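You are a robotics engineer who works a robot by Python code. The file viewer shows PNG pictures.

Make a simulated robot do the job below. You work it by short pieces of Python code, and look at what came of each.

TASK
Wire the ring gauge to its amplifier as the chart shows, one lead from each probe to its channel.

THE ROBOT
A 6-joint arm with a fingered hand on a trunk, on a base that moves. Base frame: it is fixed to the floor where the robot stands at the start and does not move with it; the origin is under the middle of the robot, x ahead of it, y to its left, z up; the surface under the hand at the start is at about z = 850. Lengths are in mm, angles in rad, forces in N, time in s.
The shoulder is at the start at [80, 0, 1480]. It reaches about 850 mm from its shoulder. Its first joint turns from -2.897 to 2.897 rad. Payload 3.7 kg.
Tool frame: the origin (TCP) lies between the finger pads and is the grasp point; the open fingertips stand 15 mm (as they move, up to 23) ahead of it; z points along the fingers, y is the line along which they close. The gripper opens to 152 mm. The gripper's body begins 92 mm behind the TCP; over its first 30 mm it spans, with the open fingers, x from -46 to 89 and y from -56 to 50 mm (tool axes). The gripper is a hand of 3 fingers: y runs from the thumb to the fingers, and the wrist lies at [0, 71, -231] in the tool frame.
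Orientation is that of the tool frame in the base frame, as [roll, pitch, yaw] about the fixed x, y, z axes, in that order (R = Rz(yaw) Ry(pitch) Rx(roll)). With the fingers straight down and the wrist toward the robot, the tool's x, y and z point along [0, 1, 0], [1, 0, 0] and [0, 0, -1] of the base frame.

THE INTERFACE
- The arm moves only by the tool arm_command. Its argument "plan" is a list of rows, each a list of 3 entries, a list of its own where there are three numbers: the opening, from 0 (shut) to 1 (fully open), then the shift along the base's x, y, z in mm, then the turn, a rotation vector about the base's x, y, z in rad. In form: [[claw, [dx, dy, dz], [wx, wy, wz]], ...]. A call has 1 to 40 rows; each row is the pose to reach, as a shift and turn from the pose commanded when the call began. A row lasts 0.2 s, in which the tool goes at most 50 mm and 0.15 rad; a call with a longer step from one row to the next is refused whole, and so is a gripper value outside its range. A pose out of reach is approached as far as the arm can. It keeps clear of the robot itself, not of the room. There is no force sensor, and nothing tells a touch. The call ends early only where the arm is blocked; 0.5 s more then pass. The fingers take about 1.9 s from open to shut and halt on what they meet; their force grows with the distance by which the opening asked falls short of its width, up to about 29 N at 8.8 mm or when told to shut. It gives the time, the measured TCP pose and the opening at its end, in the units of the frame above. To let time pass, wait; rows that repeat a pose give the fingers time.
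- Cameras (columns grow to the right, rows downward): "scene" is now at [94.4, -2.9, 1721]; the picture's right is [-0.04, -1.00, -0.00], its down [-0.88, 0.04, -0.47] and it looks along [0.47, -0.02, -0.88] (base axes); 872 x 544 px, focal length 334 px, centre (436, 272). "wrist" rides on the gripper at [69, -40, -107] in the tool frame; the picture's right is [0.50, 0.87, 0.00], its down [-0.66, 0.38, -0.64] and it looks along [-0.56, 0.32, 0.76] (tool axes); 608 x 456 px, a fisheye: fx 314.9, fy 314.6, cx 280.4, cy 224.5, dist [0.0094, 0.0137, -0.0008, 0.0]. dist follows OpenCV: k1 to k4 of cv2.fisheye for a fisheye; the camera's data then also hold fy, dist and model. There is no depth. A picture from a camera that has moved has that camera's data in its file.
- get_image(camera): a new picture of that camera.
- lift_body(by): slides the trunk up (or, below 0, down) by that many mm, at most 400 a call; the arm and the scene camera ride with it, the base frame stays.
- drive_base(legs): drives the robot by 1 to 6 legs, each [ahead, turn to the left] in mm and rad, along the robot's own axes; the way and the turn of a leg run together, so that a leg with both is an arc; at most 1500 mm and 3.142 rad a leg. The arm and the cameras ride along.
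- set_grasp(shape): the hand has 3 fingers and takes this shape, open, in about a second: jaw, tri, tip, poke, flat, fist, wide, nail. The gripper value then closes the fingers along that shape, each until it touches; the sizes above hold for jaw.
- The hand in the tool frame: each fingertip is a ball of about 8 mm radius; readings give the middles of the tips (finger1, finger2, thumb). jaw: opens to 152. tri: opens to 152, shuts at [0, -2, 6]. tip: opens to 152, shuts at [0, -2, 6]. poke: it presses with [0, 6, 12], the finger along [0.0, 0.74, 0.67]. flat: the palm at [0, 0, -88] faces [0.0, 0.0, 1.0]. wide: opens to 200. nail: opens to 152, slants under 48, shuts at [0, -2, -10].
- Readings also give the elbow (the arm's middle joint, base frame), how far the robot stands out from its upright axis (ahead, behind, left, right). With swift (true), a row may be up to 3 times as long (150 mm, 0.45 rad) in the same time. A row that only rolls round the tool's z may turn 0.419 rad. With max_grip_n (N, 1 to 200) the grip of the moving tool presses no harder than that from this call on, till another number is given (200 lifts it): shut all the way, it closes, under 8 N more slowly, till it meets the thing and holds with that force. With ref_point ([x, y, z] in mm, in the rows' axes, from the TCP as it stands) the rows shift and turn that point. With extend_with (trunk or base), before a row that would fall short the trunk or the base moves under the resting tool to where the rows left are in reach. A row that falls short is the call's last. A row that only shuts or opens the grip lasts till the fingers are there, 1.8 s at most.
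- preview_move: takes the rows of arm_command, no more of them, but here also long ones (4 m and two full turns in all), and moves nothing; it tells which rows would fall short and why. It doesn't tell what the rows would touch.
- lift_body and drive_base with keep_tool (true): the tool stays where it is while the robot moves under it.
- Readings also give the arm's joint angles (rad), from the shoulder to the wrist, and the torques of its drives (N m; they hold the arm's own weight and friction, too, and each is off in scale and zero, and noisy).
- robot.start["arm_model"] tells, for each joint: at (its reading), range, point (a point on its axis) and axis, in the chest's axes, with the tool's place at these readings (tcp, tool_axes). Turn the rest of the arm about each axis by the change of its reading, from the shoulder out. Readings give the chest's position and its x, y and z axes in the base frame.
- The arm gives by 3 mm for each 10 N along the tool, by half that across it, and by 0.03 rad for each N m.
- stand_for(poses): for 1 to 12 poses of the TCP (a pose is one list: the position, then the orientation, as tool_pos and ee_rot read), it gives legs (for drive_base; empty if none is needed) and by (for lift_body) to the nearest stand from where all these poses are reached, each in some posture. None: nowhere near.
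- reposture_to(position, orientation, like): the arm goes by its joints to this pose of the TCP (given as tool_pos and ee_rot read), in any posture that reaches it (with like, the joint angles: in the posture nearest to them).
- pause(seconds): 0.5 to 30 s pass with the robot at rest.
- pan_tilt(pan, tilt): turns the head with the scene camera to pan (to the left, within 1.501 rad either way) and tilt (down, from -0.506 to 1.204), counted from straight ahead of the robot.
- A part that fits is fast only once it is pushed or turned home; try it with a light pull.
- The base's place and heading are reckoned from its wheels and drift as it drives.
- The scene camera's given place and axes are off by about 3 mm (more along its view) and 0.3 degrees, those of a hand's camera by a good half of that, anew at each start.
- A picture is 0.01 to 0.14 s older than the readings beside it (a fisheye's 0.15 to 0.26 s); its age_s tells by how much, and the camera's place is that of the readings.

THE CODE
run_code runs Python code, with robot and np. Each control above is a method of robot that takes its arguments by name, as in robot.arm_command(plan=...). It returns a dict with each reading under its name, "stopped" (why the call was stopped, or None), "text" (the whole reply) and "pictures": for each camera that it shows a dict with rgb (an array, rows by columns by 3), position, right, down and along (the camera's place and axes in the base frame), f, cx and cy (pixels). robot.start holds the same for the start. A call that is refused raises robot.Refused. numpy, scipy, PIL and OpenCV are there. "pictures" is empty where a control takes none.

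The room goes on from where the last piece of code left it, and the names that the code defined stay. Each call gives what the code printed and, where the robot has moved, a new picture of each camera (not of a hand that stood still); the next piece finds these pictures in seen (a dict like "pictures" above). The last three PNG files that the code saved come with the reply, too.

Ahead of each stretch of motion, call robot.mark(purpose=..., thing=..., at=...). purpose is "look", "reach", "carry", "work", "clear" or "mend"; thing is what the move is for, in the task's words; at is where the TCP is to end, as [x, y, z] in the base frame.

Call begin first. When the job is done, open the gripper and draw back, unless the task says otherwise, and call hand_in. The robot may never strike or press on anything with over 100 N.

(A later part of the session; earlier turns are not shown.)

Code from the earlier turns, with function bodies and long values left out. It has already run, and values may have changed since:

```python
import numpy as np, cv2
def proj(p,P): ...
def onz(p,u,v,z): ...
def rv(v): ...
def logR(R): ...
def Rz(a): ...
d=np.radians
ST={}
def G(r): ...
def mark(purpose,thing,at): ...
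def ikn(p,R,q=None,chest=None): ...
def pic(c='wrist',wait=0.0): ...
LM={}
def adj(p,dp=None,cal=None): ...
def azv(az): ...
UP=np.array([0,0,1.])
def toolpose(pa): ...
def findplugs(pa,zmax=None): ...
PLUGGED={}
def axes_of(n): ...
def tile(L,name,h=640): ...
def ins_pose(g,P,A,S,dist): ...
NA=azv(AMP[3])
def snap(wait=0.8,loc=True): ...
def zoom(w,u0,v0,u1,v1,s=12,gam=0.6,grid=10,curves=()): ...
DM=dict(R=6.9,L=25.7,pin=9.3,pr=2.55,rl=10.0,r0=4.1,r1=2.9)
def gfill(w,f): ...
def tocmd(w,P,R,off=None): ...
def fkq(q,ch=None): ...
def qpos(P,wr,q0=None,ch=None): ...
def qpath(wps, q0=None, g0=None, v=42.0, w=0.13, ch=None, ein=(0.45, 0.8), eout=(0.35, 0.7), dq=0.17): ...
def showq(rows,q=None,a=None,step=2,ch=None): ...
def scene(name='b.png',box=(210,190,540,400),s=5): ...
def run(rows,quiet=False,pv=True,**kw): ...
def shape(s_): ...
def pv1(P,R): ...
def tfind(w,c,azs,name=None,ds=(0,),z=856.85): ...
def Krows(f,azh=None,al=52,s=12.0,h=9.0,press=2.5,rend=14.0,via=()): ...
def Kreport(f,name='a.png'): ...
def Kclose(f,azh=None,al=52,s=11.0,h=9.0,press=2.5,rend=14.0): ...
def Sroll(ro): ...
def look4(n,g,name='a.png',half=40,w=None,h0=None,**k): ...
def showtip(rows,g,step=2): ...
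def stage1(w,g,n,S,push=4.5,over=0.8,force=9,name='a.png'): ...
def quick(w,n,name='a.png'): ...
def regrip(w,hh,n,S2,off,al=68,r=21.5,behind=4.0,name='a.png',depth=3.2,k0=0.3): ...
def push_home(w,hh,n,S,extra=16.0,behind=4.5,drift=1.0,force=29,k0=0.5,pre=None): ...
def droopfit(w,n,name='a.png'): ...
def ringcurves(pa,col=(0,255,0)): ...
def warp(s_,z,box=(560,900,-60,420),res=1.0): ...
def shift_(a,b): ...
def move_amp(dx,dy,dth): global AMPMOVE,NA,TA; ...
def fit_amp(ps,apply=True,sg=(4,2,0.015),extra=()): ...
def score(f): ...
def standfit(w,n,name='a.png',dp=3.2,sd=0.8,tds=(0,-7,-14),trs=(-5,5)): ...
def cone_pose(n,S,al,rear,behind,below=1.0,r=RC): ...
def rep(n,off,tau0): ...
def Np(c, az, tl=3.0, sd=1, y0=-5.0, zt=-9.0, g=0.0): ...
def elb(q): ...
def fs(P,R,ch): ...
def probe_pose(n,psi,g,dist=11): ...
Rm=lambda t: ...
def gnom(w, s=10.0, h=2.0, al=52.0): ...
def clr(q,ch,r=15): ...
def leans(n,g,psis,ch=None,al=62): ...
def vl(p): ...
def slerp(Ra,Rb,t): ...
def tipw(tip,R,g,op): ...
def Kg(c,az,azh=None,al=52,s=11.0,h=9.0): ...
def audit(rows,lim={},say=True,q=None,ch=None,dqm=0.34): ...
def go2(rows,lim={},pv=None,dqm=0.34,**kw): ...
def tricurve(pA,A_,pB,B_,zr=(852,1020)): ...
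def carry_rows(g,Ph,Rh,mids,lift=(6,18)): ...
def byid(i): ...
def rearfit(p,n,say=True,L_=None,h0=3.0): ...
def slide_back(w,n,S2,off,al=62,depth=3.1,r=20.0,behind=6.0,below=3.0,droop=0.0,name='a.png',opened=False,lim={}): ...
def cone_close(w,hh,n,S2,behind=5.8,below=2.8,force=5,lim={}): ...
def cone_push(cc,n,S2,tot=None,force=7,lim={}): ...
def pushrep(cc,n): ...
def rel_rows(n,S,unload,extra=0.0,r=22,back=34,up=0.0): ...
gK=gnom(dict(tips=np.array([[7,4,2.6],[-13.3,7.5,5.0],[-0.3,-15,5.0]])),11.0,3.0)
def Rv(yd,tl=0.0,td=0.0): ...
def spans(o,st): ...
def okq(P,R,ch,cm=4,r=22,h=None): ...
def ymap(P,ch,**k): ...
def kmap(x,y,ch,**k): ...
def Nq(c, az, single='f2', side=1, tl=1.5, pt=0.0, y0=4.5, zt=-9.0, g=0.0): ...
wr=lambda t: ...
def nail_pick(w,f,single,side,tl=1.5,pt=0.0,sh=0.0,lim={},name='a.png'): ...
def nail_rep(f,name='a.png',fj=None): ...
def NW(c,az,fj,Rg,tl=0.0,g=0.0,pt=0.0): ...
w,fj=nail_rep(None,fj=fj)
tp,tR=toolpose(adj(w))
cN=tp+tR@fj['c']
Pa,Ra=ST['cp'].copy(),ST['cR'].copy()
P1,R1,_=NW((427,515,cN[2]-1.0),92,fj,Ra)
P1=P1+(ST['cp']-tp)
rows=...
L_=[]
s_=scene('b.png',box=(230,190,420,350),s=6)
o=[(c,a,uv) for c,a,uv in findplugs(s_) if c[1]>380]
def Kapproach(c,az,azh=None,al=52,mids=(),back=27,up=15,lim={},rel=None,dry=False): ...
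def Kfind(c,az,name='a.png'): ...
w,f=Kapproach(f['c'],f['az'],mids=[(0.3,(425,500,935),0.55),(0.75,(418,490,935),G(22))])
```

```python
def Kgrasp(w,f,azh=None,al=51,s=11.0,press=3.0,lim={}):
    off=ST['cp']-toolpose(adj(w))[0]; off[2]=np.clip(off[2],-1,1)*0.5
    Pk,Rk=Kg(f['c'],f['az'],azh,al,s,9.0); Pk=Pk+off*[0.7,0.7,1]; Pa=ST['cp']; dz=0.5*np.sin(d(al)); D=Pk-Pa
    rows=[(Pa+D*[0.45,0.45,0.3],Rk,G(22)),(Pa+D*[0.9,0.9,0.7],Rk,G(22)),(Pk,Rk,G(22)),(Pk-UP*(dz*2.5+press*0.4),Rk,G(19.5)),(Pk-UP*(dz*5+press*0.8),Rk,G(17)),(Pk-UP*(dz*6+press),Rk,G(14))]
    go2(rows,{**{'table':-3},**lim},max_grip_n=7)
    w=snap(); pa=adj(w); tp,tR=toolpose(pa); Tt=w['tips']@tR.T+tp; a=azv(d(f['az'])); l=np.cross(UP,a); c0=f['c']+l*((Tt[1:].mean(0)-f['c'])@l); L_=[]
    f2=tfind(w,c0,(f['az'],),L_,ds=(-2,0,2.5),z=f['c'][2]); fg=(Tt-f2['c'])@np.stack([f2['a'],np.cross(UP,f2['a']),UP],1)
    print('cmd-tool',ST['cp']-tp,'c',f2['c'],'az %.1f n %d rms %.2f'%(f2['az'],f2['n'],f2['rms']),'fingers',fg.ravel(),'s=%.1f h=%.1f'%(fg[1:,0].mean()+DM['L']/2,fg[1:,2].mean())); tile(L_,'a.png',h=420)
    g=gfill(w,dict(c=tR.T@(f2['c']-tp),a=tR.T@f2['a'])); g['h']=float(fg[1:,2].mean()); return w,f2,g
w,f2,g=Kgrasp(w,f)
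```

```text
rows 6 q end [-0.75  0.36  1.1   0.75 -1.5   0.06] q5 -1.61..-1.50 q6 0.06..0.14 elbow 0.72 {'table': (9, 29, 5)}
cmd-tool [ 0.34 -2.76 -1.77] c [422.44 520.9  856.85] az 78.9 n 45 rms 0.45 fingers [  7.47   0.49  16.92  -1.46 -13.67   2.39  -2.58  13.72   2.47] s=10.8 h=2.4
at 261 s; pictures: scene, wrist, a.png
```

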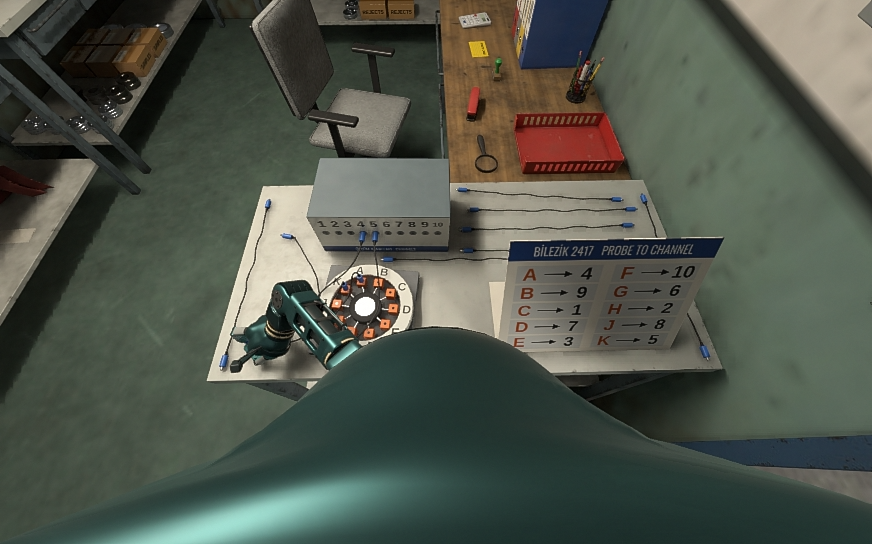

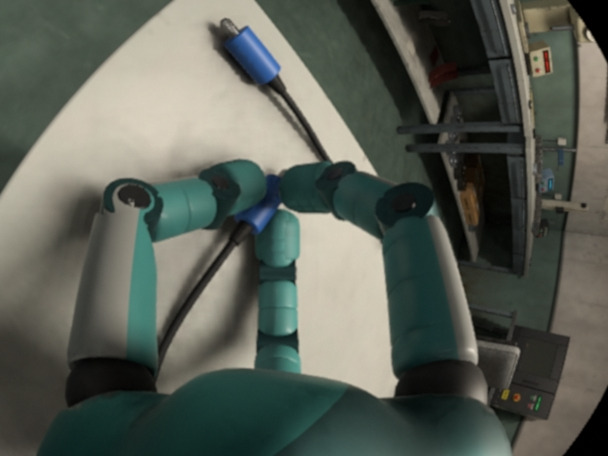

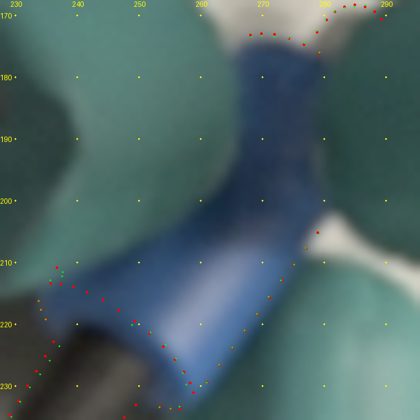

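```python
def carry_rows(g,Ph,Rh,mids,lift=(6,18),v=42):
    Pa,Ra=ST['cp'].copy(),ST['cR'].copy(); op=ST['cg']; rows=[(Pa+UP*z,Ra,op) for z in lift]
    q0=ikn(*rows[-1][:2]) if lift else ikn(Pa,Ra); qh=okq(Ph,Rh,ST['chest'],cm=-50); assert qh is not None,'target'; wps=[]
    for t,tip in mids:     # wrist angles run evenly (or are given), the tip goes through the given points
        wr=q0[3:]+(qh[3:]-q0[3:])*t if np.isscalar(t) else np.array(t,float); P=np.array(tip,float)
        for _ in range(6):
            q=qpos(P,wr); P=np.array(tip,float)-fkq(q)[1]@g['tip']
        wps.append((qpos(P,wr),op))
    return rows+qpath(wps+[(qh,op)],q0=q0,ein=(0.7,),v=v)
n='s6'; S=Sroll(27); Ph,Rh=ins_pose(g,LM[n],NA,S,11)
rows=carry_rows(g,Ph,Rh,[((0.7,-1.55,0.4),(320,560,905)),((0.62,-1.6,0.8),(200,570,965)),((0.55,-1.7,1.05),(115,555,1070)),((0.6,-1.7,1.05),(300,515,1115)),((0.75,-1.6,0.95),(480,370,1110)),((0.95,-1.4,0.82),(595,200,1030))],v=46)
showtip(rows,g,2); audit(rows)
```

```text
0 [427. 540. 861.] [-0.75  0.35  1.13  0.75 -1.53  0.08] az 78 el 0
2 [397. 546. 877.] [-0.81  0.28  1.31  0.74 -1.55  0.19] az 79 el 0
4 [313. 562. 909.] [-1.02  0.15  1.62  0.7  -1.55  0.42] az 80 el 0
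6 [228. 569. 945.] [-1.24  0.09  1.84  0.64 -1.58  0.71] az 81 el -1
8 [ 159.  568. 1006.] [-1.43  0.08  2.07  0.59 -1.64  0.92] az 83 el 1
10 [ 123.  554. 1082.] [-1.54  0.07  2.32  0.55 -1.7   1.05] az 84 el 8
12 [ 214.  543. 1109.] [-1.33  0.05  2.4   0.57 -1.7   1.05] az 73 el 11
14 [ 306.  512. 1115.] [-1.1   0.04  2.43  0.6  -1.7   1.05] az 61 el 12
16 [ 387.  461. 1107.] [-0.86 -0.01  2.44  0.65 -1.67  1.02] az 49 el 12
18 [ 457.  395. 1106.] [-0.6  -0.06  2.44  0.72 -1.62  0.97] az 37 el 14
20 [ 521.  323. 1108.] [-0.34 -0.08  2.41  0.8  -1.56  0.92] az 24 el 16
22 [ 571.  247. 1076.] [-0.12 -0.09  2.28  0.88 -1.48  0.86] az 12 el 14
24 [ 604.  191. 1010.] [ 0.04 -0.08  2.04  0.98 -1.37  0.81] az 1 el 7
26 [642. 173. 955.] [ 0.08  0.03  1.75  1.06 -1.28  0.79] az -3 el 1
27 [648. 171. 944.] [ 0.08  0.05  1.69  1.07 -1.26  0.78] az -3 el 0
rows 28 q end [ 0.08  0.05  1.69  1.07 -1.26  0.78] q5 -1.70..-1.26 q6 0.08..1.05 elbow 0.29 {'amp': (14, 17, 27), 'table': (15, 29, 0), 'plugs': (10, 22, 27)}
at 261 s; pictures: none, as the robot has not moved
```

```python
mark('carry','plug to channel 6, drawing the far plug within reach',Ph)
go2(rows,max_grip_n=8)
w,g=look4(n,g)
```

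```text
rows 28 q end [ 0.08  0.05  1.69  1.07 -1.26  0.78] q5 -1.70..-1.26 q6 0.08..1.05 elbow 0.29 {'amp': (14, 17, 27), 'table': (15, 29, 0), 'plugs': (10, 22, 27)}
loc ['s3', 's6'] [-0.72 -1.   -0.32] [-0.9  1.1 -0.5] res [0.05 0.05]
c [-6.96 -4.38  9.51] a [0.64 0.32 0.7 ] tip [ 7.29  2.79 25.23] rms 0.54 33 alpha 44.6 fing [  5.49  -0.92  16.28  -2.55 -12.03   2.62  -1.44  11.95   3.3 ]
   sd [0.8 1.4]
tip: depth -11.01  right 1.43  down/near 1.68 | tilt 1.8 -6.4 deg | cmd-tool [1.77 1.31 2.77]
at 268 s; pictures: scene, wrist, a.png
```

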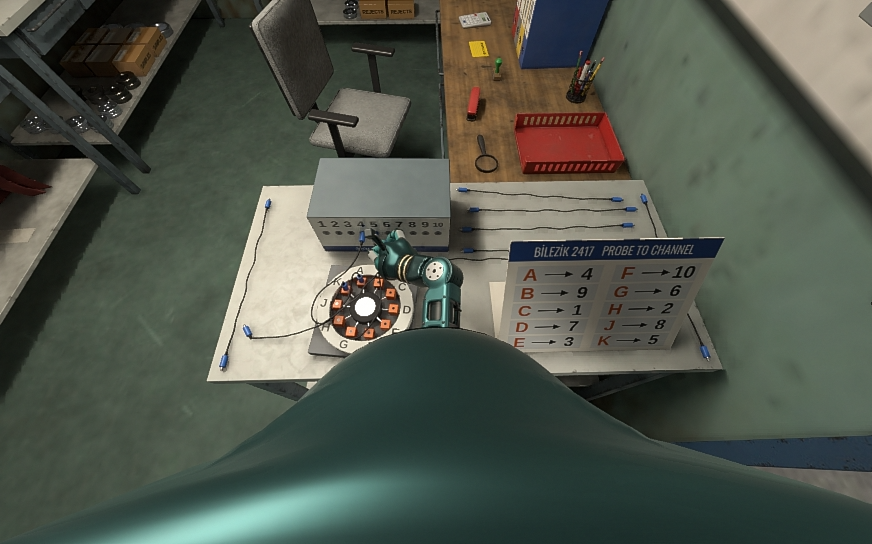

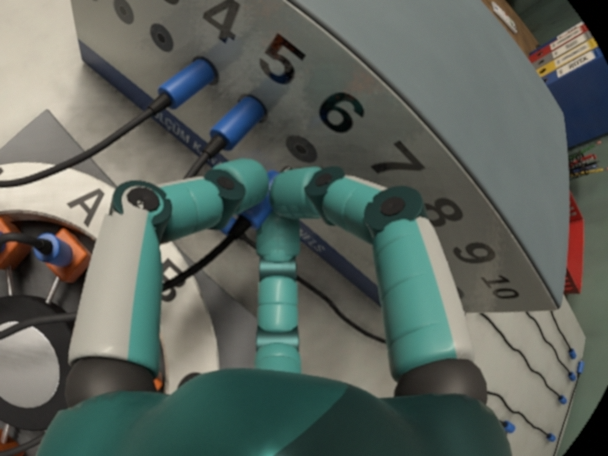

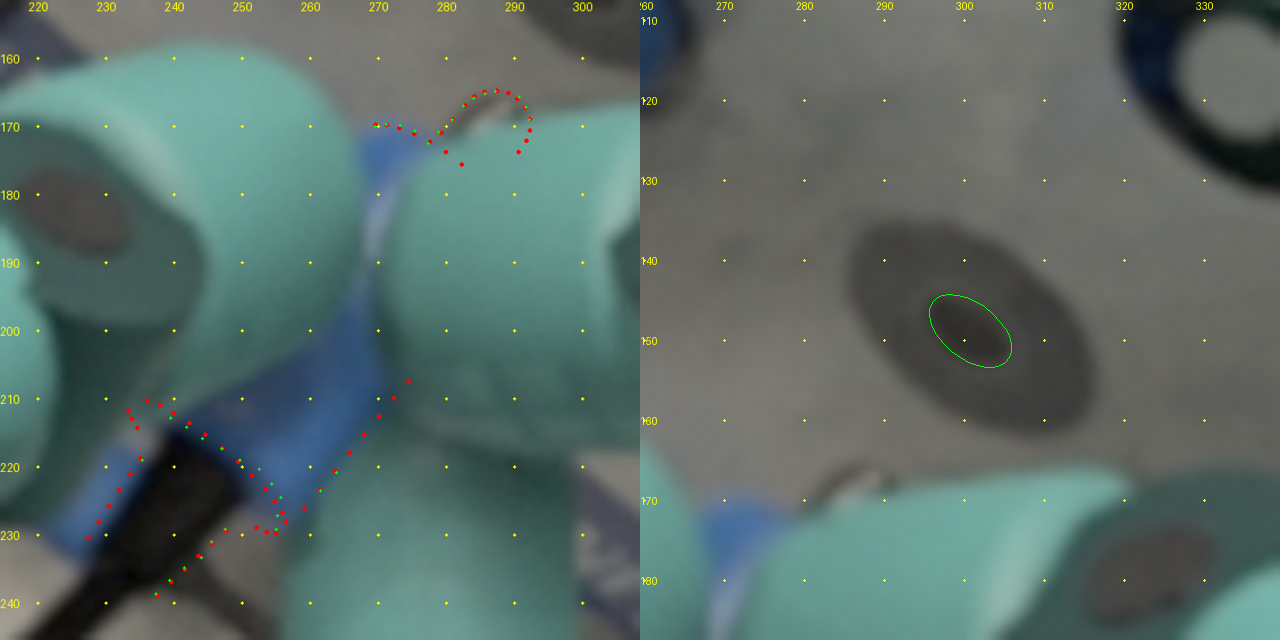

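```python
g['h']=2.6
w,gg,hh,off=stage1(w,g,n,S,push=5.0,over=0.8)
```

```text
ray [ 0.42 -0.09 -0.9 ] turn [0.9 6.4 1.8]
rows 7 q end [ 0.09  0.16  1.61  1.05 -1.37  0.9 ] min q5 -1.39 min q3 1.61 {'amp': (-7, 18, 6), 'chart': (82, 13, 4), 'gauge': (63, 29, 0), 'wall': (622, 13, 3), 'table': (83, 29, 0), 'ring': (46, 29, 0), 'plugs': (9, 22, 4)}
t 269.5 p [641.4, 167.9, 956.9] e [-3.002, -0.861, 0.152] gap 14.9 tips [[5.6, 3.5, 2.4], [-12.6, 6.6, 5.0], [-0.2, -14.2, 5.8]] 
  q [0.094, 0.159, 0.0, 1.616, 1.052, -1.374, 0.902] tau [1.46, 13.1, -0.63, 6.46, 0.39, 1.51, -0.32] chest [62.3, 84.9, 1411.4] stop None
  err [-2.8  0.6 -0.3] [ 0.  0. -0.]
loc ['s3'] [-0.59 -0.75 -0.84] [-1.4  1.2  0. ] res [0.28]
force [ 6.48 -0.37 -1.01] lag [2.52 0.41 0.32]
c [-7.5  -4.72  9.62] a [0.73 0.3  0.61] tip [ 8.87  2.1  23.3 ] rms 0.5 39 alpha 37.7 fing [  7.67  -1.36  15.19  -3.1  -12.1    4.41   0.12  11.91   3.98]
   sd [0.7 2.6]
tip: depth 3.78  right -0.68  down/near -2.06 | tilt 0.0 -7.4 deg | cmd-tool [4.26 0.73 2.45]
s6: tip depth 3.3 right -0.1 down -0.2; tilt right 1.0 down -3.0; rms 0.42 n 28 [0.7 1.9]
at 270 s; pictures: scene, wrist, a.png
```

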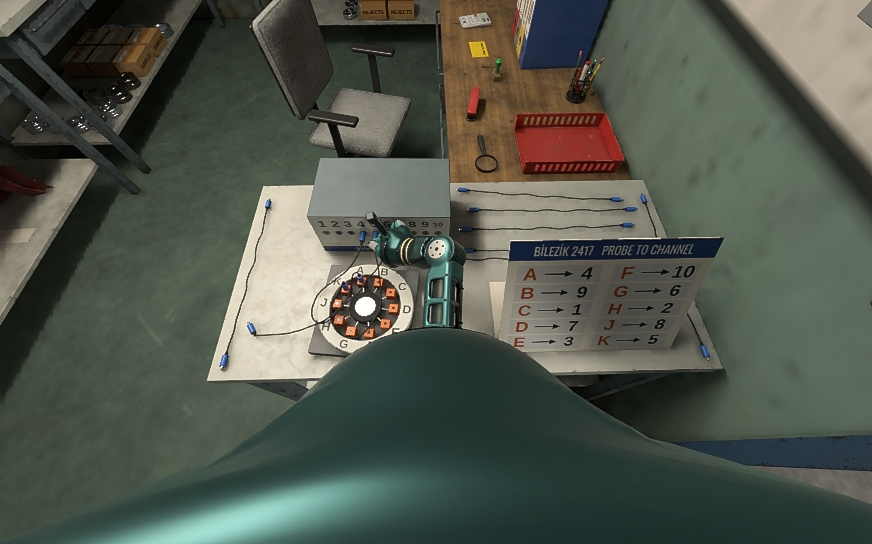

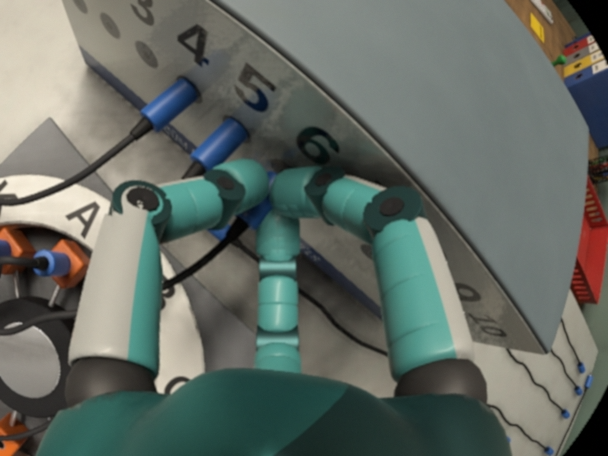

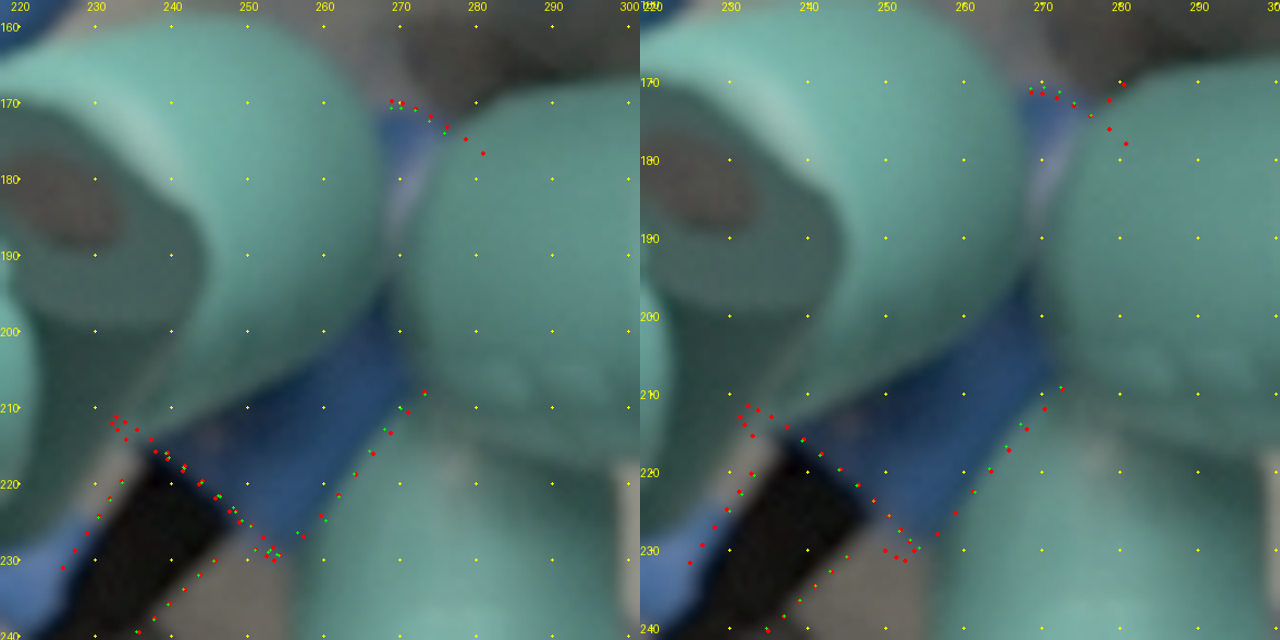

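```python
def slide_back(w,n,S2,off,al=62,depth=3.1,r=20.0,behind=6.0,below=3.0,droop=0.0,name='a.png',opened=False,lim={},unl=0.3):
    ax,ay,nn=axes_of(n); A=-nn
    rear=LM[n]+A*(depth-DM['pin']-DM['L'])-UP*droop
    P,R=cone_pose(n,S2,al,rear,behind+0.7,below,12.1); Pc,Rc=tocmd(w,P,R,off)
    Pa,Ra=ST['cp'].copy(),ST['cR'].copy(); P1=Pa if opened else Pa-A*unl; dR=logR(Rc@Ra.T); D=Pc-P1
    m=max(2,int(np.ceil(np.linalg.norm(dR)/0.135)))
    rows=[] if opened else [(P1,Ra,G(r-1.5)),(P1,Ra,G(r))]
    rows+=[(P1+D*min(1,(k+1.4)/(m+0.4)),rv(dR*(k+1)/m)@Ra,G(r)) for k in range(m)]
    mark('work','plug home in '+('channel '+n[1:] if n[0]=='s' else 'probe '+n),Pc+A*8)
    go2(rows,lim={**{'ring':-9,'amp':-9},**lim},pv=False,max_grip_n=12); w=snap(); hh=standfit(w,n,name); print('tips',w['tips'].ravel()); return w,hh
S2=Sroll(14)
w,hh=slide_back(w,n,S2,off,droop=3.0,lim={'plugs':0})
```

```text
rows 5 q end [-0.06 -0.04  1.74  0.85 -1.02  0.68] q5 -1.37..-1.02 q6 0.68..0.89 elbow 0.34 {'amp': (-11, 18, 1), 'plugs': (0, 22, 3)}
Traceback (most recent call last):
  File "code225", line 12, in <module>
    w,hh=slide_back(w,n,S2,off,droop=3.0,lim={'plugs':0})
         ~~~~~~~~~~^^^^^^^^^^^^^^^^^^^^^^^^^^^^^^^^^^^^^^
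  File "code225", line 10, in slide_back
    go2(rows,lim={**{'ring':-9,'amp':-9},**lim},pv=False,max_grip_n=12); w=snap(); hh=standfit(w,n,name); print('tips',w['tips'].ravel()); return w,hh
    ~~~^^^^^^^^^^^^^^^^^^^^^^^^^^^^^^^^^^^^^^^^^^^^^^^^^^^^^^^^^^^^^^^^
  File "code195", line 18, in go2
    audit(rows,lim,dqm=dqm); return run(rows,pv=(len(rows)>6 if pv is None else pv),quiet=True,**kw)
    ~~~~~^^^^^^^^^^^^^^^^^^
  File "code195", line 15, in audit
    if bad: raise RuntimeError('audit: '+'; '.join(bad))
            ^^^^^^^^^^^^^^^^^^^^^^^^^^^^^^^^^^^^^^^^^^^^
RuntimeError: audit: amp (-11, 18, 1)
at 270 s; pictures: none, as the robot has not moved
```

```python
def slide_back(w,n,S2,off,al=62,depth=3.1,r=20.0,behind=6.0,below=3.0,droop=0.0,name='a.png',lim={}):
    ax,ay,nn=axes_of(n); A=-nn
    rear=LM[n]+A*(depth-DM['pin']-DM['L'])-UP*droop
    P,R=cone_pose(n,S2,al,rear,behind+0.7,below,12.1); Pc,Rc=tocmd(w,P,R,off)
    Pa,Ra=ST['cp'].copy(),ST['cR'].copy(); m_=w['tips'][1:].mean(0); piv=Pa+Ra@m_
    al0=np.arcsin(Ra[:,2]@A); ax_=np.cross(Ra[:,2],A); ax_/=np.linalg.norm(ax_); da=min(max(0,d(al)-al0),0.26)
    rows=[]
    for k,r_ in ((0.5,17.5),(1.0,r-0.5)):
        R1=rv(ax_*da*k)@Ra; rows.append((piv-A*0.3*k-R1@m_,R1,G(r_)))
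    P1,R1=rows[-1][:2]; dR=logR(Rc@R1.T); D=Pc-P1; m=max(2,int(np.ceil(np.linalg.norm(dR)/0.135)))
    rows+=[(P1+D*min(1,(k+1.0)/m),rv(dR*((k+1)/m)**1.5)@R1,G(r)) if np.linalg.norm(dR)/m<0.1 else (P1+D*min(1,(k+1.2)/(m+0.2)),rv(dR*(k+1)/m)@R1,G(r)) for k in range(m)]
    mark('work','plug home in '+('channel '+n[1:] if n[0]=='s' else 'probe '+n),Pc+A*8)
    go2(rows,lim={**{'ring':-9,'amp':-9},**lim},pv=False,max_grip_n=12); w=snap(); hh=standfit(w,n,name); print('tips',w['tips'].ravel()); return w,hh
w,hh=slide_back(w,n,S2,off,droop=3.0,lim={'plugs':-1})
```

```text
rows 4 q end [-0.06 -0.04  1.74  0.85 -1.02  0.68] q5 -1.23..-1.02 q6 0.65..0.78 elbow 0.34 {'amp': (-6, 17, 0), 'plugs': (1, 22, 2)}
s6: tip depth 3.6 right -0.3 down -0.2; tilt right 3.9 down -4.6; rms 0.48 n 35 [0.7 1.1]
cmd-tool [0.69 0.36 1.54] rear off [-2.63  2.66] fingers from rear (in,right,down) [ -2.02   4.84 -13.01  -8.35  15.59   8.74  -9.04 -14.75   0.04]
tips [  8.3   5.1   2.1 -16.3   8.9   5.1   0.2 -18.    4.1]
at 271 s; pictures: scene, wrist, a.png
```

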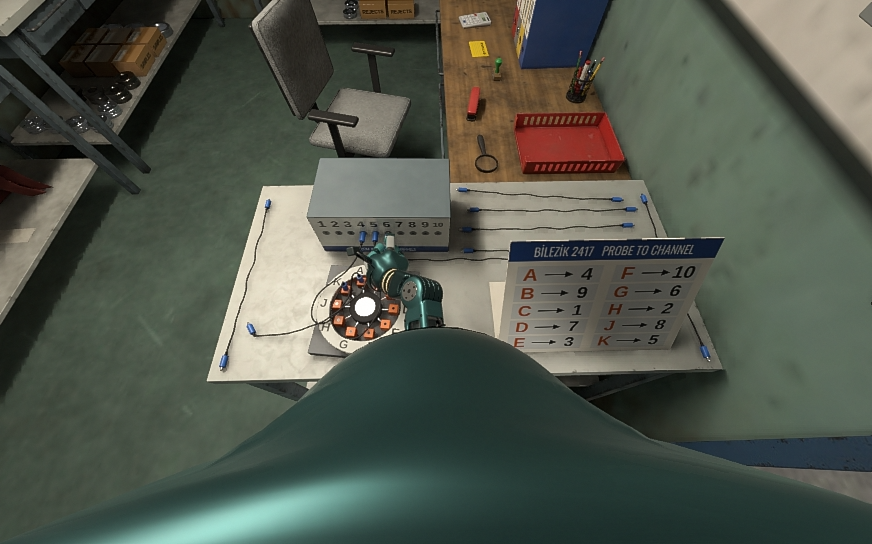

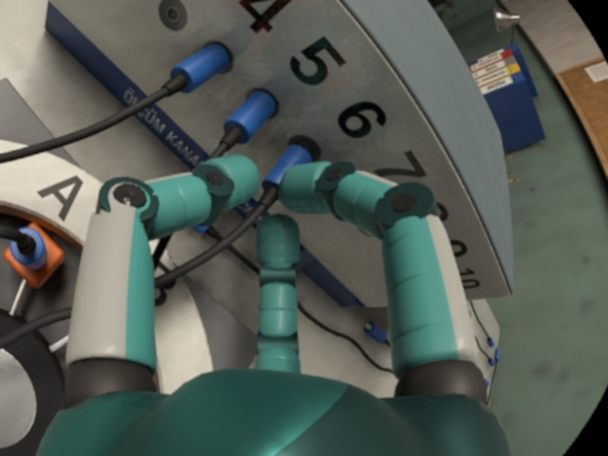

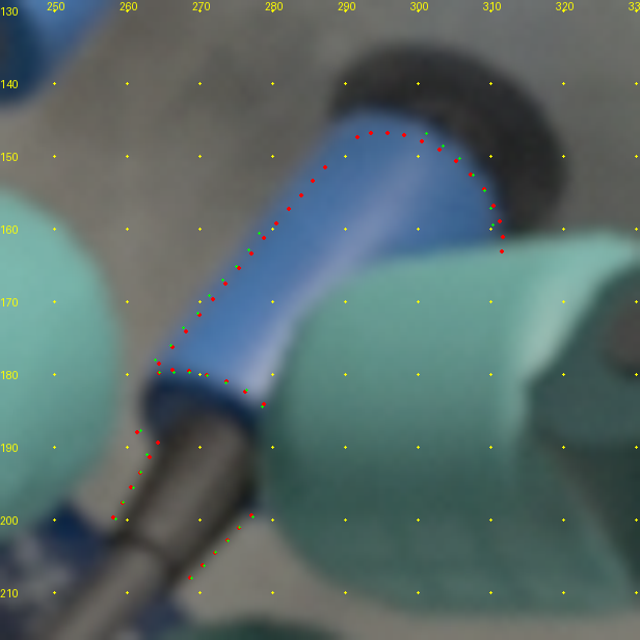

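```python
Pa,Ra=ST['cp'].copy(),ST['cR'].copy()
run([(Pa,Ra,G(23.5))],max_grip_n=12,pv=False)
w=snap(); hh=standfit(w,n); print('tips',w['tips'].ravel())
```

```text
t 271.8 p [620.7, 173.7, 947.1] e [2.689, -1.044, 0.578] gap 30.8 tips [[19.4, 10.7, 6.1], [-20.2, 10.8, 6.5], [0.1, -24.2, 6.3]] 
  q [-0.056, -0.045, 0.0, 1.747, 0.853, -1.021, 0.681] tau [0.22, 8.28, -0.61, 5.8, 0.52, 0.43, -0.04] chest [64.2, 84.7, 1411.7] stop None
  err [ 0.63 -0.07 -1.55] [0. 0. 0.]
s6: tip depth 4.1 right 0.1 down -0.4; tilt right 1.5 down -6.3; rms 0.46 n 60 [0.6 0.9]
cmd-tool [1.05 1.89 1.15] rear off [-0.88  3.5 ] fingers from rear (in,right,down) [  6.53   6.12 -23.25  -9.05  18.2   11.09  -9.37 -21.04   1.24]
tips [ 19.4  10.7   6.1 -20.2  10.8   6.5   0.1 -24.2   6.3]
at 272 s; pictures: scene, wrist, a.png
```

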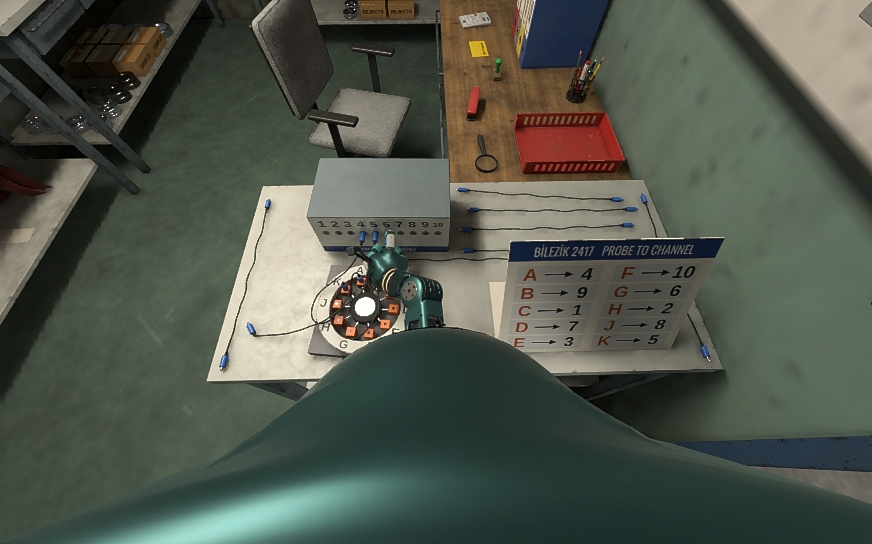

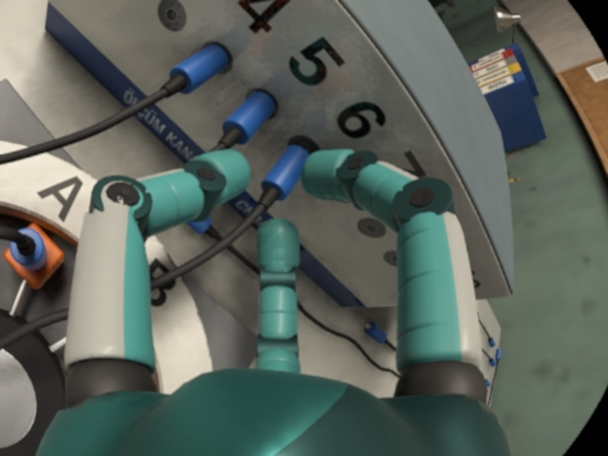

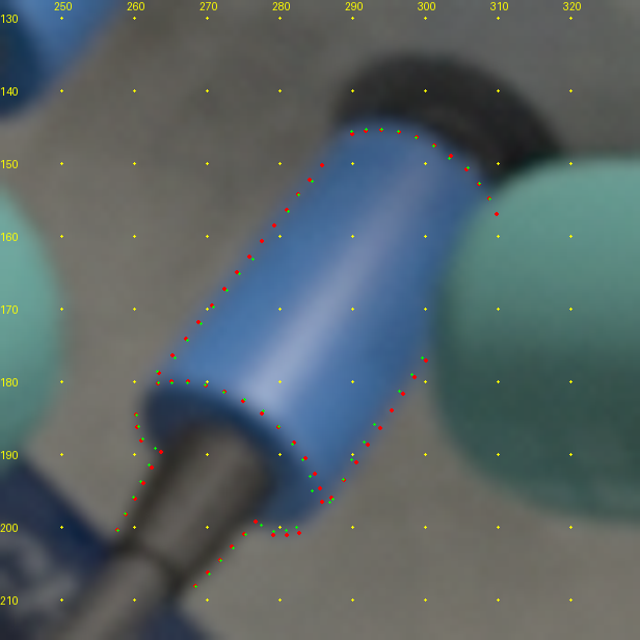

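```python
def cone_push(cc,n,S2,tot=11.0,force=7,lim={},comp=None):
    ax,ay,nn=axes_of(n); A=-nn; e=cc['e']; e2=e*(1+1.2/max(np.linalg.norm(e),2.0)); Pc,Ra=cc['P'],cc['R']
    if comp is None: comp=np.zeros(3) if n[0]=='s' else -azv(np.arctan2(*(LM[n]-ST['chest']-[80,0,0])[1::-1]))*0.14
    rows=[(Pc+ee+A*x+comp*min(x,10),Ra,G(8)) for ee,x in ((e2*0.6,1.5),(e2,4.5),(e2,(4.5+tot)/2),(e*0.5+e2*0.5,tot))]
    go2(rows,lim={**{'ring':-6,'amp':-6},**lim},max_grip_n=force); return pushrep(cc,n)
def cone_more(cc,n,S2,more=None,force=7,lim={},k=0.9):
    ax,ay,nn=axes_of(n); A=-nn; Pa,Ra=ST['cp'].copy(),ST['cR'].copy(); pr_=cc['pair']
    e=-(ax*pr_[1]+ay*pr_[2])-S2*1.2; e=e*k if np.linalg.norm(e)>0.8 else e*0
    if more is None: more=max(0,-3.6-pr_[0])+max(0,(9.6 if n[0]=='s' else 10.0)-cc['lag'])
    print('more',round(more,1),'side',e@np.stack([ax,ay],1))
    go2([(Pa+e+A*more*0.4,Ra,G(8)),(Pa+e+A*more,Ra,G(8))],lim={**{'ring':-6,'amp':-6},**lim},max_grip_n=force); return pushrep(cc,n)
cc=cone_close(w,hh,n,S2,below=3.3,lim={'plugs':0})
if cc['ok']: w=cone_push(cc,n,S2,lim={'plugs':-2})
else: w=pushrep(cc,n)
```

```text
shift [ 1.47 -1.7   3.23]
rows 2 q end [-0.07 -0.04  1.73  0.85 -1.    0.68] q5 -1.00..-1.00 q6 0.68..0.68 elbow 0.34 {'amp': (19, 17, 0), 'ring': (29, 29, 0), 'plugs': (4, 22, 0)}
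closed r [14.77  9.63 11.31] z [6.1 5.8 6. ]
rows 4 q end [-0.05 -0.01  1.72  0.85 -1.03  0.69] q5 -1.03..-1.02 q6 0.69..0.69 elbow 0.34 {'amp': (8, 17, 3), 'plugs': (-1, 23, 3)}
force [ 7.61  1.42 -2.87] lag [ 5.51  1.69 -2.54] 
fingers from home rear [  4.32   2.6  -12.06  -4.46   8.4    5.89  -4.39 -10.27   0.81] pair [-4.43 -0.94  3.35] r [12.92 11.93 10.  ]
at 275 s; pictures: scene, wrist, a.png
```

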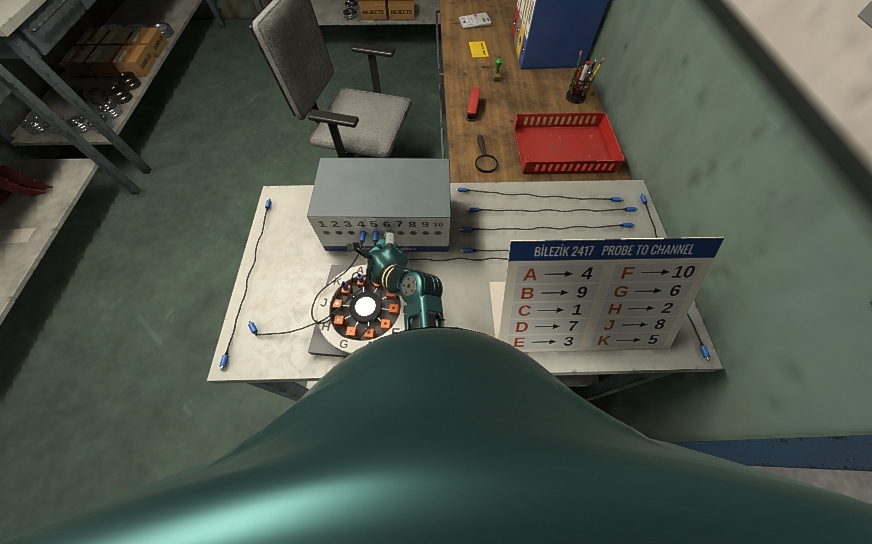

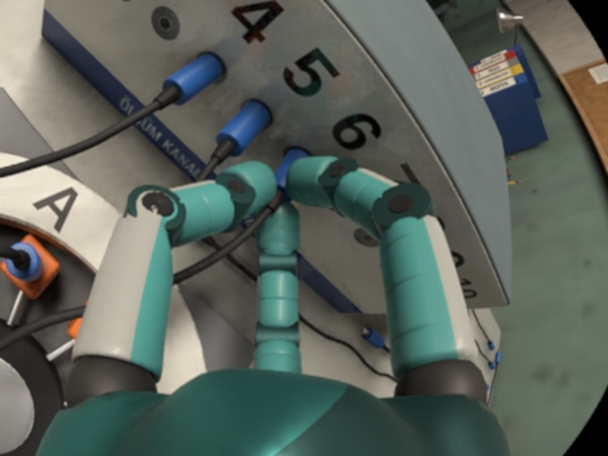

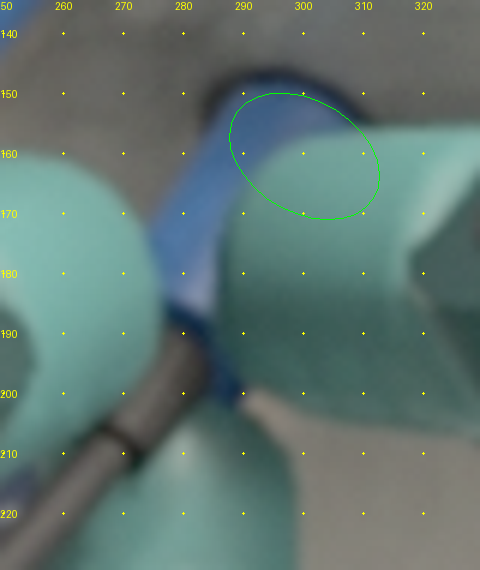

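```python
Pa,Ra=ST['cp'].copy(),ST['cR'].copy(); ax,ay,nn=axes_of(n); A=-nn
go2([(Pa+A*2.5+UP*0.4,Ra,G(8)),(Pa+A*4.5+UP*0.4,Ra,G(8))],lim={'plugs':-3,'amp':-6},max_grip_n=7)
w=pushrep(cc,n)
```

```text
rows 2 q end [-0.05  0.01  1.7   0.85 -1.02  0.69] q5 -1.02..-1.02 q6 0.69..0.69 elbow 0.38 {'amp': (4, 17, 1), 'plugs': (-4, 23, 1)}
Traceback (most recent call last):
  File "code229", line 2, in <module>
    go2([(Pa+A*2.5+UP*0.4,Ra,G(8)),(Pa+A*4.5+UP*0.4,Ra,G(8))],lim={'plugs':-3,'amp':-6},max_grip_n=7)
    ~~~^^^^^^^^^^^^^^^^^^^^^^^^^^^^^^^^^^^^^^^^^^^^^^^^^^^^^^^^^^^^^^^^^^^^^^^^^^^^^^^^^^^^^^^^^^^^^^
  File "code195", line 18, in go2
    audit(rows,lim,dqm=dqm); return run(rows,pv=(len(rows)>6 if pv is None else pv),quiet=True,**kw)
    ~~~~~^^^^^^^^^^^^^^^^^^
  File "code195", line 15, in audit
    if bad: raise RuntimeError('audit: '+'; '.join(bad))
            ^^^^^^^^^^^^^^^^^^^^^^^^^^^^^^^^^^^^^^^^^^^^
RuntimeError: audit: plugs (-4, 23, 1)
at 275 s; pictures: none, as the robot has not moved
```

```python
go2([(Pa+A*2.5+UP*0.4,Ra,G(8)),(Pa+A*4.5+UP*0.4,Ra,G(8))],lim={'plugs':-6,'amp':-6},max_grip_n=7)
w=pushrep(cc,n)
```

```text
rows 2 q end [-0.05  0.01  1.7   0.85 -1.02  0.69] q5 -1.02..-1.02 q6 0.69..0.69 elbow 0.38 {'amp': (4, 17, 1), 'plugs': (-4, 23, 1)}
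force [16.64 -2.05 -1.2 ] lag [ 9.22  1.27 -3.35] 
fingers from home rear [  4.18   2.5  -12.12  -3.7    8.82   6.3   -3.63  -9.84   1.23] pair [-3.66 -0.51  3.77] r [12.78 11.93 10.  ]
at 275 s; pictures: scene, wrist, a.png
```

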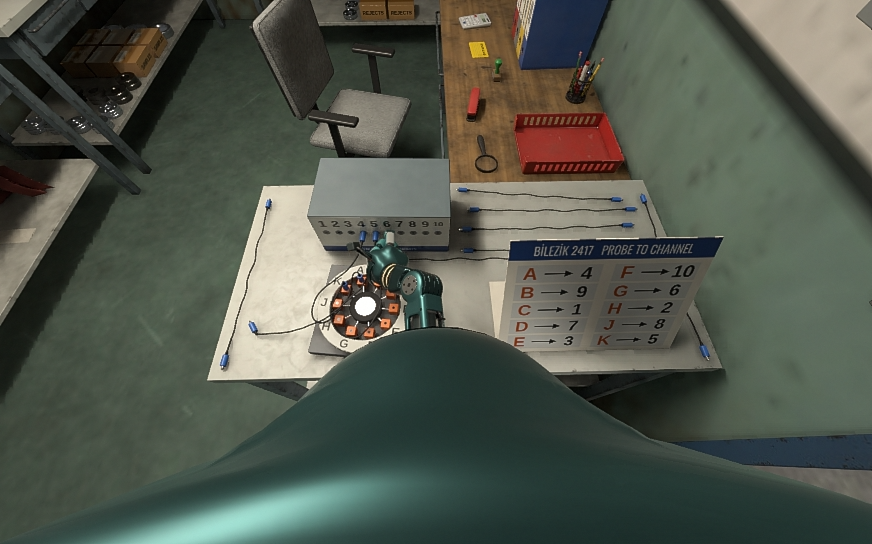

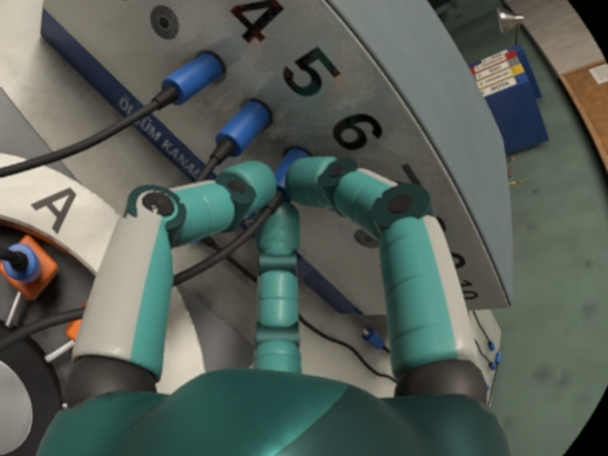

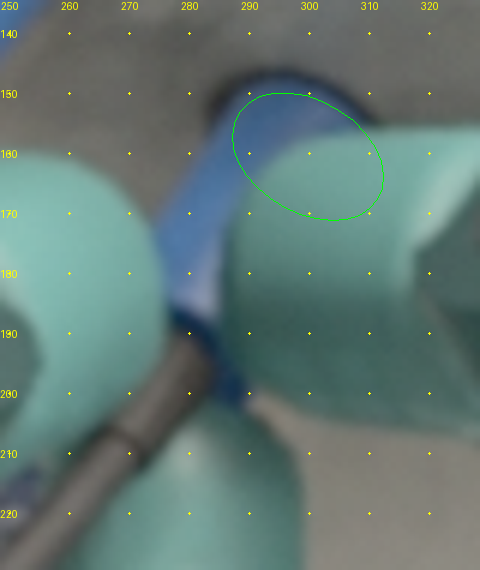

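```python
PLUGGED['s6']=(LM['s6'].copy(),-NA.copy())
def sceneplug(uv,z=856.85,name='b.png',half=16,s_=None,show=True):
    # centre and heading of a lying plug from its blue patch and its black sleeve
    s_=pic('scene',wait=0.2) if s_ is None else s_; I=s_['rgb'].astype(float); u0,v0=int(uv[0]),int(uv[1])
    vv,uu=np.mgrid[v0-half:v0+half+1,u0-half:u0+half+1]; Pt=I[vv,uu]; b=np.clip((Pt[...,2]-Pt[...,0])/(Pt.sum(2)/3+10)-0.05,0,None)
    from scipy import ndimage as ni
    lab,k=ni.label(b>0.15); j=min(range(1,k+1),key=lambda j:np.hypot(uu[lab==j].mean()-uv[0],vv[lab==j].mean()-uv[1])+(50 if (lab==j).sum()<8 else 0)); m=ni.binary_dilation(lab==j); wt=np.minimum(b[m],0.6)
    X=np.array([onz(s_,u,v,z) for u,v in zip(uu[m],vv[m])]); c=(X*wt[:,None]).sum(0)/wt.sum(); C=np.cov((X-c)[:,:2].T,aweights=wt); ev,V=np.linalg.eigh(C); a=np.r_[V[:,1],0]
    lum=lambda P:I[int(round(proj(s_,P)[1])),int(round(proj(s_,P)[0]))].mean()
    if np.mean([lum(c+a*t) for t in (16,18,20)])<np.mean([lum(c-a*t) for t in (16,18,20)]): a=-a
    az=np.degrees(np.arctan2(a[1],a[0])); print('scene plug',np.round(c,1),'az %.0f'%az)
    return c,az,s_
c,az,s_=sceneplug((253,327)); zoom(s_,205,215,425,385,s=5,gam=0.9,grid=20,curves=[(proj(s_,[c,c+azv(d(az))*45]),(255,0,0))]).save('b.png')
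for az_ in (az-8,az,az+8): print(fs(*Kg(c,az_),ST['chest']))
```

```text
scene plug [458.2 518.1 856.9] az 35
[-1.02  0.21  1.32  0.38 -0.86  1.14] (82, 'gauge', 30)
[-0.95  0.21  1.33  0.52 -0.95  0.9 ] (74, 'gauge', 32)
[-0.89  0.22  1.31  0.62 -1.06  0.7 ] (66, 'gauge', 32)
at 275 s; pictures: b.png
```

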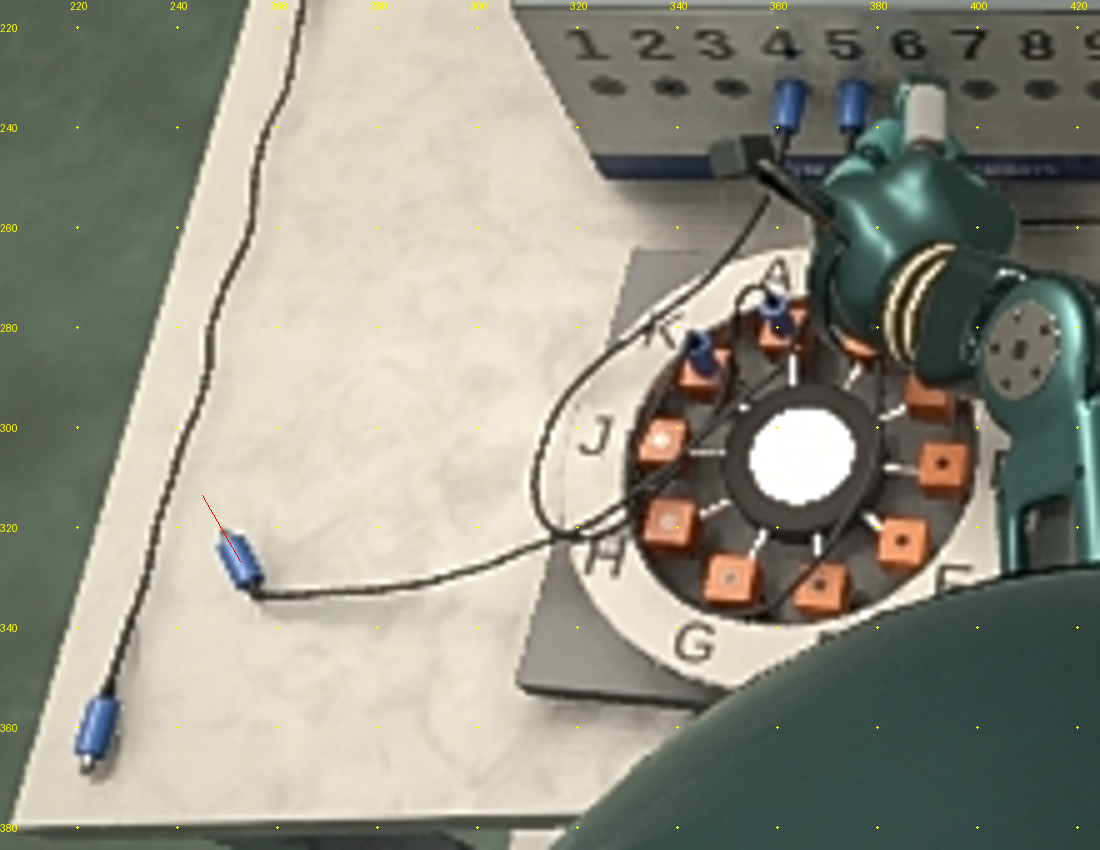

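```python
def Kapproach(c,az,azh=None,al=52,mids=(),back=27,up=15,lim={},pre=(),dry=False,what='plug'):
    c=np.array([c[0],c[1],856.85 if len(c)<3 else c[2]]); Pk,Rk=Kg(c,az,azh,al); Pl=Pk-Rk[:,2]*back+UP*up
    qa=ikn(ST['cp'],ST['cR'])
    for r_ in pre: qa=ikn(r_[0],r_[1],qa)
    ql=okq(Pl,Rk,ST['chest'],cm=-50); assert ql is not None,'look pose'
    wps=[(qpos(P,qa[3:]+(ql[3:]-qa[3:])*t if np.isscalar(t) else t),o_) for t,P,o_ in mids]+[(ql,G(22))]
    rows=qpath(wps,q0=qa,g0=pre[-1][2] if len(pre) else None,v=46)
    if dry: showq(rows,q=qa); audit(list(pre)+rows,lim); return rows
    audit(rows,q=qa,lim=lim,say=False)
    if len(pre): mark('clear','plug pushed home',pre[-1][0]); go2(list(pre),{'ring':-6,'amp':-6,'plugs':-6},pv=False,max_grip_n=12)
    mark('reach',what,Pk); go2(rows,lim,max_grip_n=29); return Kfind(c,az)
pre=rel_rows(n,S2,9.5,r=23,back=34,up=8)
w,f=Kapproach((457,517),38,mids=[(0.2,(540,215,1025),G(22)),(0.6,(470,370,1020),G(22)),(0.92,(432,490,945),G(22))],pre=pre,what='plug for probe G')
```

```text
rows 5 q end [-0.06 -0.13  1.93  0.81 -1.09  0.77] q5 -1.09..-1.03 q6 0.69..0.77 elbow 0.25 {'amp': (8, 17, 0), 'plugs': (-3, 27, 0)}
rows 12 q end [-0.95  0.13  1.56  0.51 -1.11  0.93] q5 -1.11..-1.09 q6 0.78..0.93 elbow 0.13 {}
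{'c': array([453.24, 517.23, 856.85]), 'a': array([0.84, 0.54, 0.  ]), 'n': 34, 'inl': 30.124427180695253, 'rms': 0.22, 'az': 33.0121993182538, 'sd': array([0.3, 1.2])} cmd-tool [0.69 1.94 1.85]
at 279 s; pictures: scene, wrist, a.png
```

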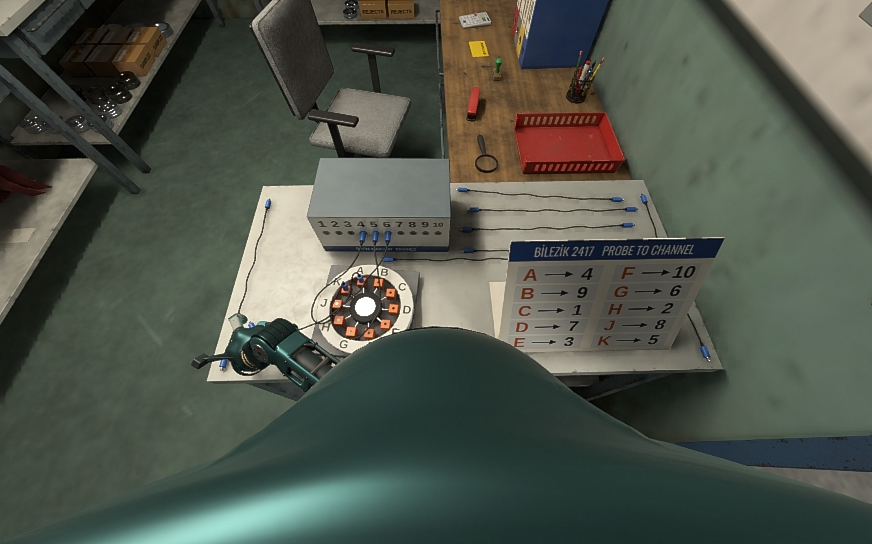

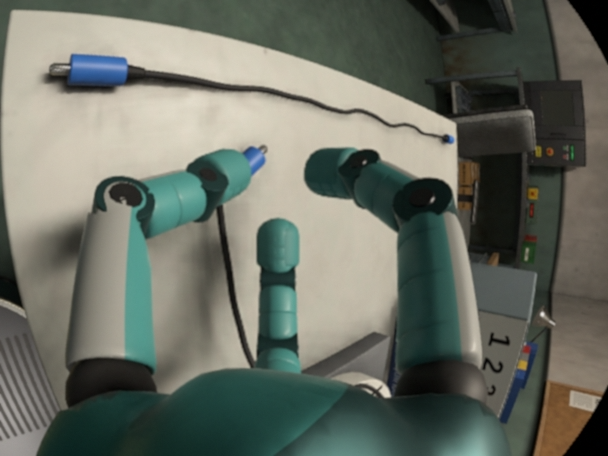

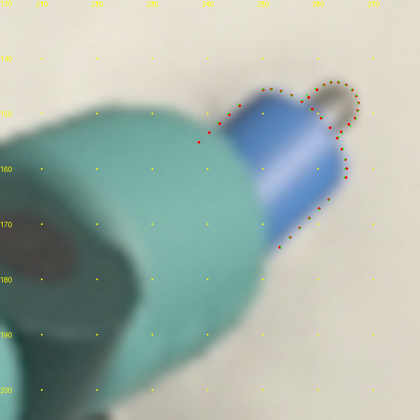

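```python
w,f2,g=Kgrasp(w,f)
n='G'; S=azv(d(-78)); Ph,Rh=ins_pose(g,LM[n],-UP,S,11)
rows=carry_rows(g,Ph,Rh,[(0.15,(460,500,925)),(0.55,(432,375,975)),(0.88,(420,275,955))],v=46)
showtip(rows,g,2); audit(rows)
```

```text
rows 6 q end [-0.98  0.21  1.32  0.48 -0.93  0.98] q5 -1.03..-0.93 q6 0.98..1.05 elbow 0.58 {'table': (10, 24, 5)}
cmd-tool [ 0.81  0.62 -0.39] c [453.86 518.77 856.85] az 33.6 n 35 rms 0.45 fingers [  4.44  -1.11  16.47  -5.49 -13.89   1.44  -4.76  12.2    1.71] s=7.7 h=1.6
0 [473. 532. 862.] [-0.98  0.21  1.34  0.48 -0.94  0.99] az 33 el 0
2 [470. 524. 892.] [-0.97  0.16  1.5   0.49 -1.    1.09] az 30 el 0
4 [458. 493. 930.] [-0.92  0.06  1.76  0.56 -1.04  1.29] az 22 el -4
6 [449. 454. 958.] [-0.84 -0.03  1.96  0.64 -1.08  1.5 ] az 15 el -10
8 [441. 412. 978.] [-0.73 -0.11  2.13  0.72 -1.12  1.7 ] az 9 el -19
10 [432. 375. 975.] [-0.61 -0.16  2.2   0.79 -1.16  1.88] az 3 el -30
12 [427. 342. 960.] [-0.48 -0.18  2.21  0.85 -1.19  2.04] az -2 el -41
14 [424. 309. 953.] [-0.32 -0.21  2.21  0.9  -1.22  2.19] az -9 el -52
16 [422. 281. 953.] [-0.17 -0.22  2.21  0.96 -1.25  2.35] az -14 el -63
18 [419. 269. 942.] [-0.06 -0.2   2.13  1.02 -1.28  2.49] az -14 el -75
20 [419. 265. 913.] [-0.01 -0.14  1.95  1.05 -1.3   2.58] az -16 el -87
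21 [419. 265. 907.] [ 0.   -0.12  1.91  1.06 -1.3   2.59] az -138 el -90
rows 22 q end [ 0.   -0.12  1.91  1.06 -1.3   2.59] q5 -1.30..-0.94 q6 0.99..2.59 elbow 0.16 {'table': (16, 24, 0), 'ring': (17, 17, 21)}
at 281 s; pictures: scene, wrist, a.png
```

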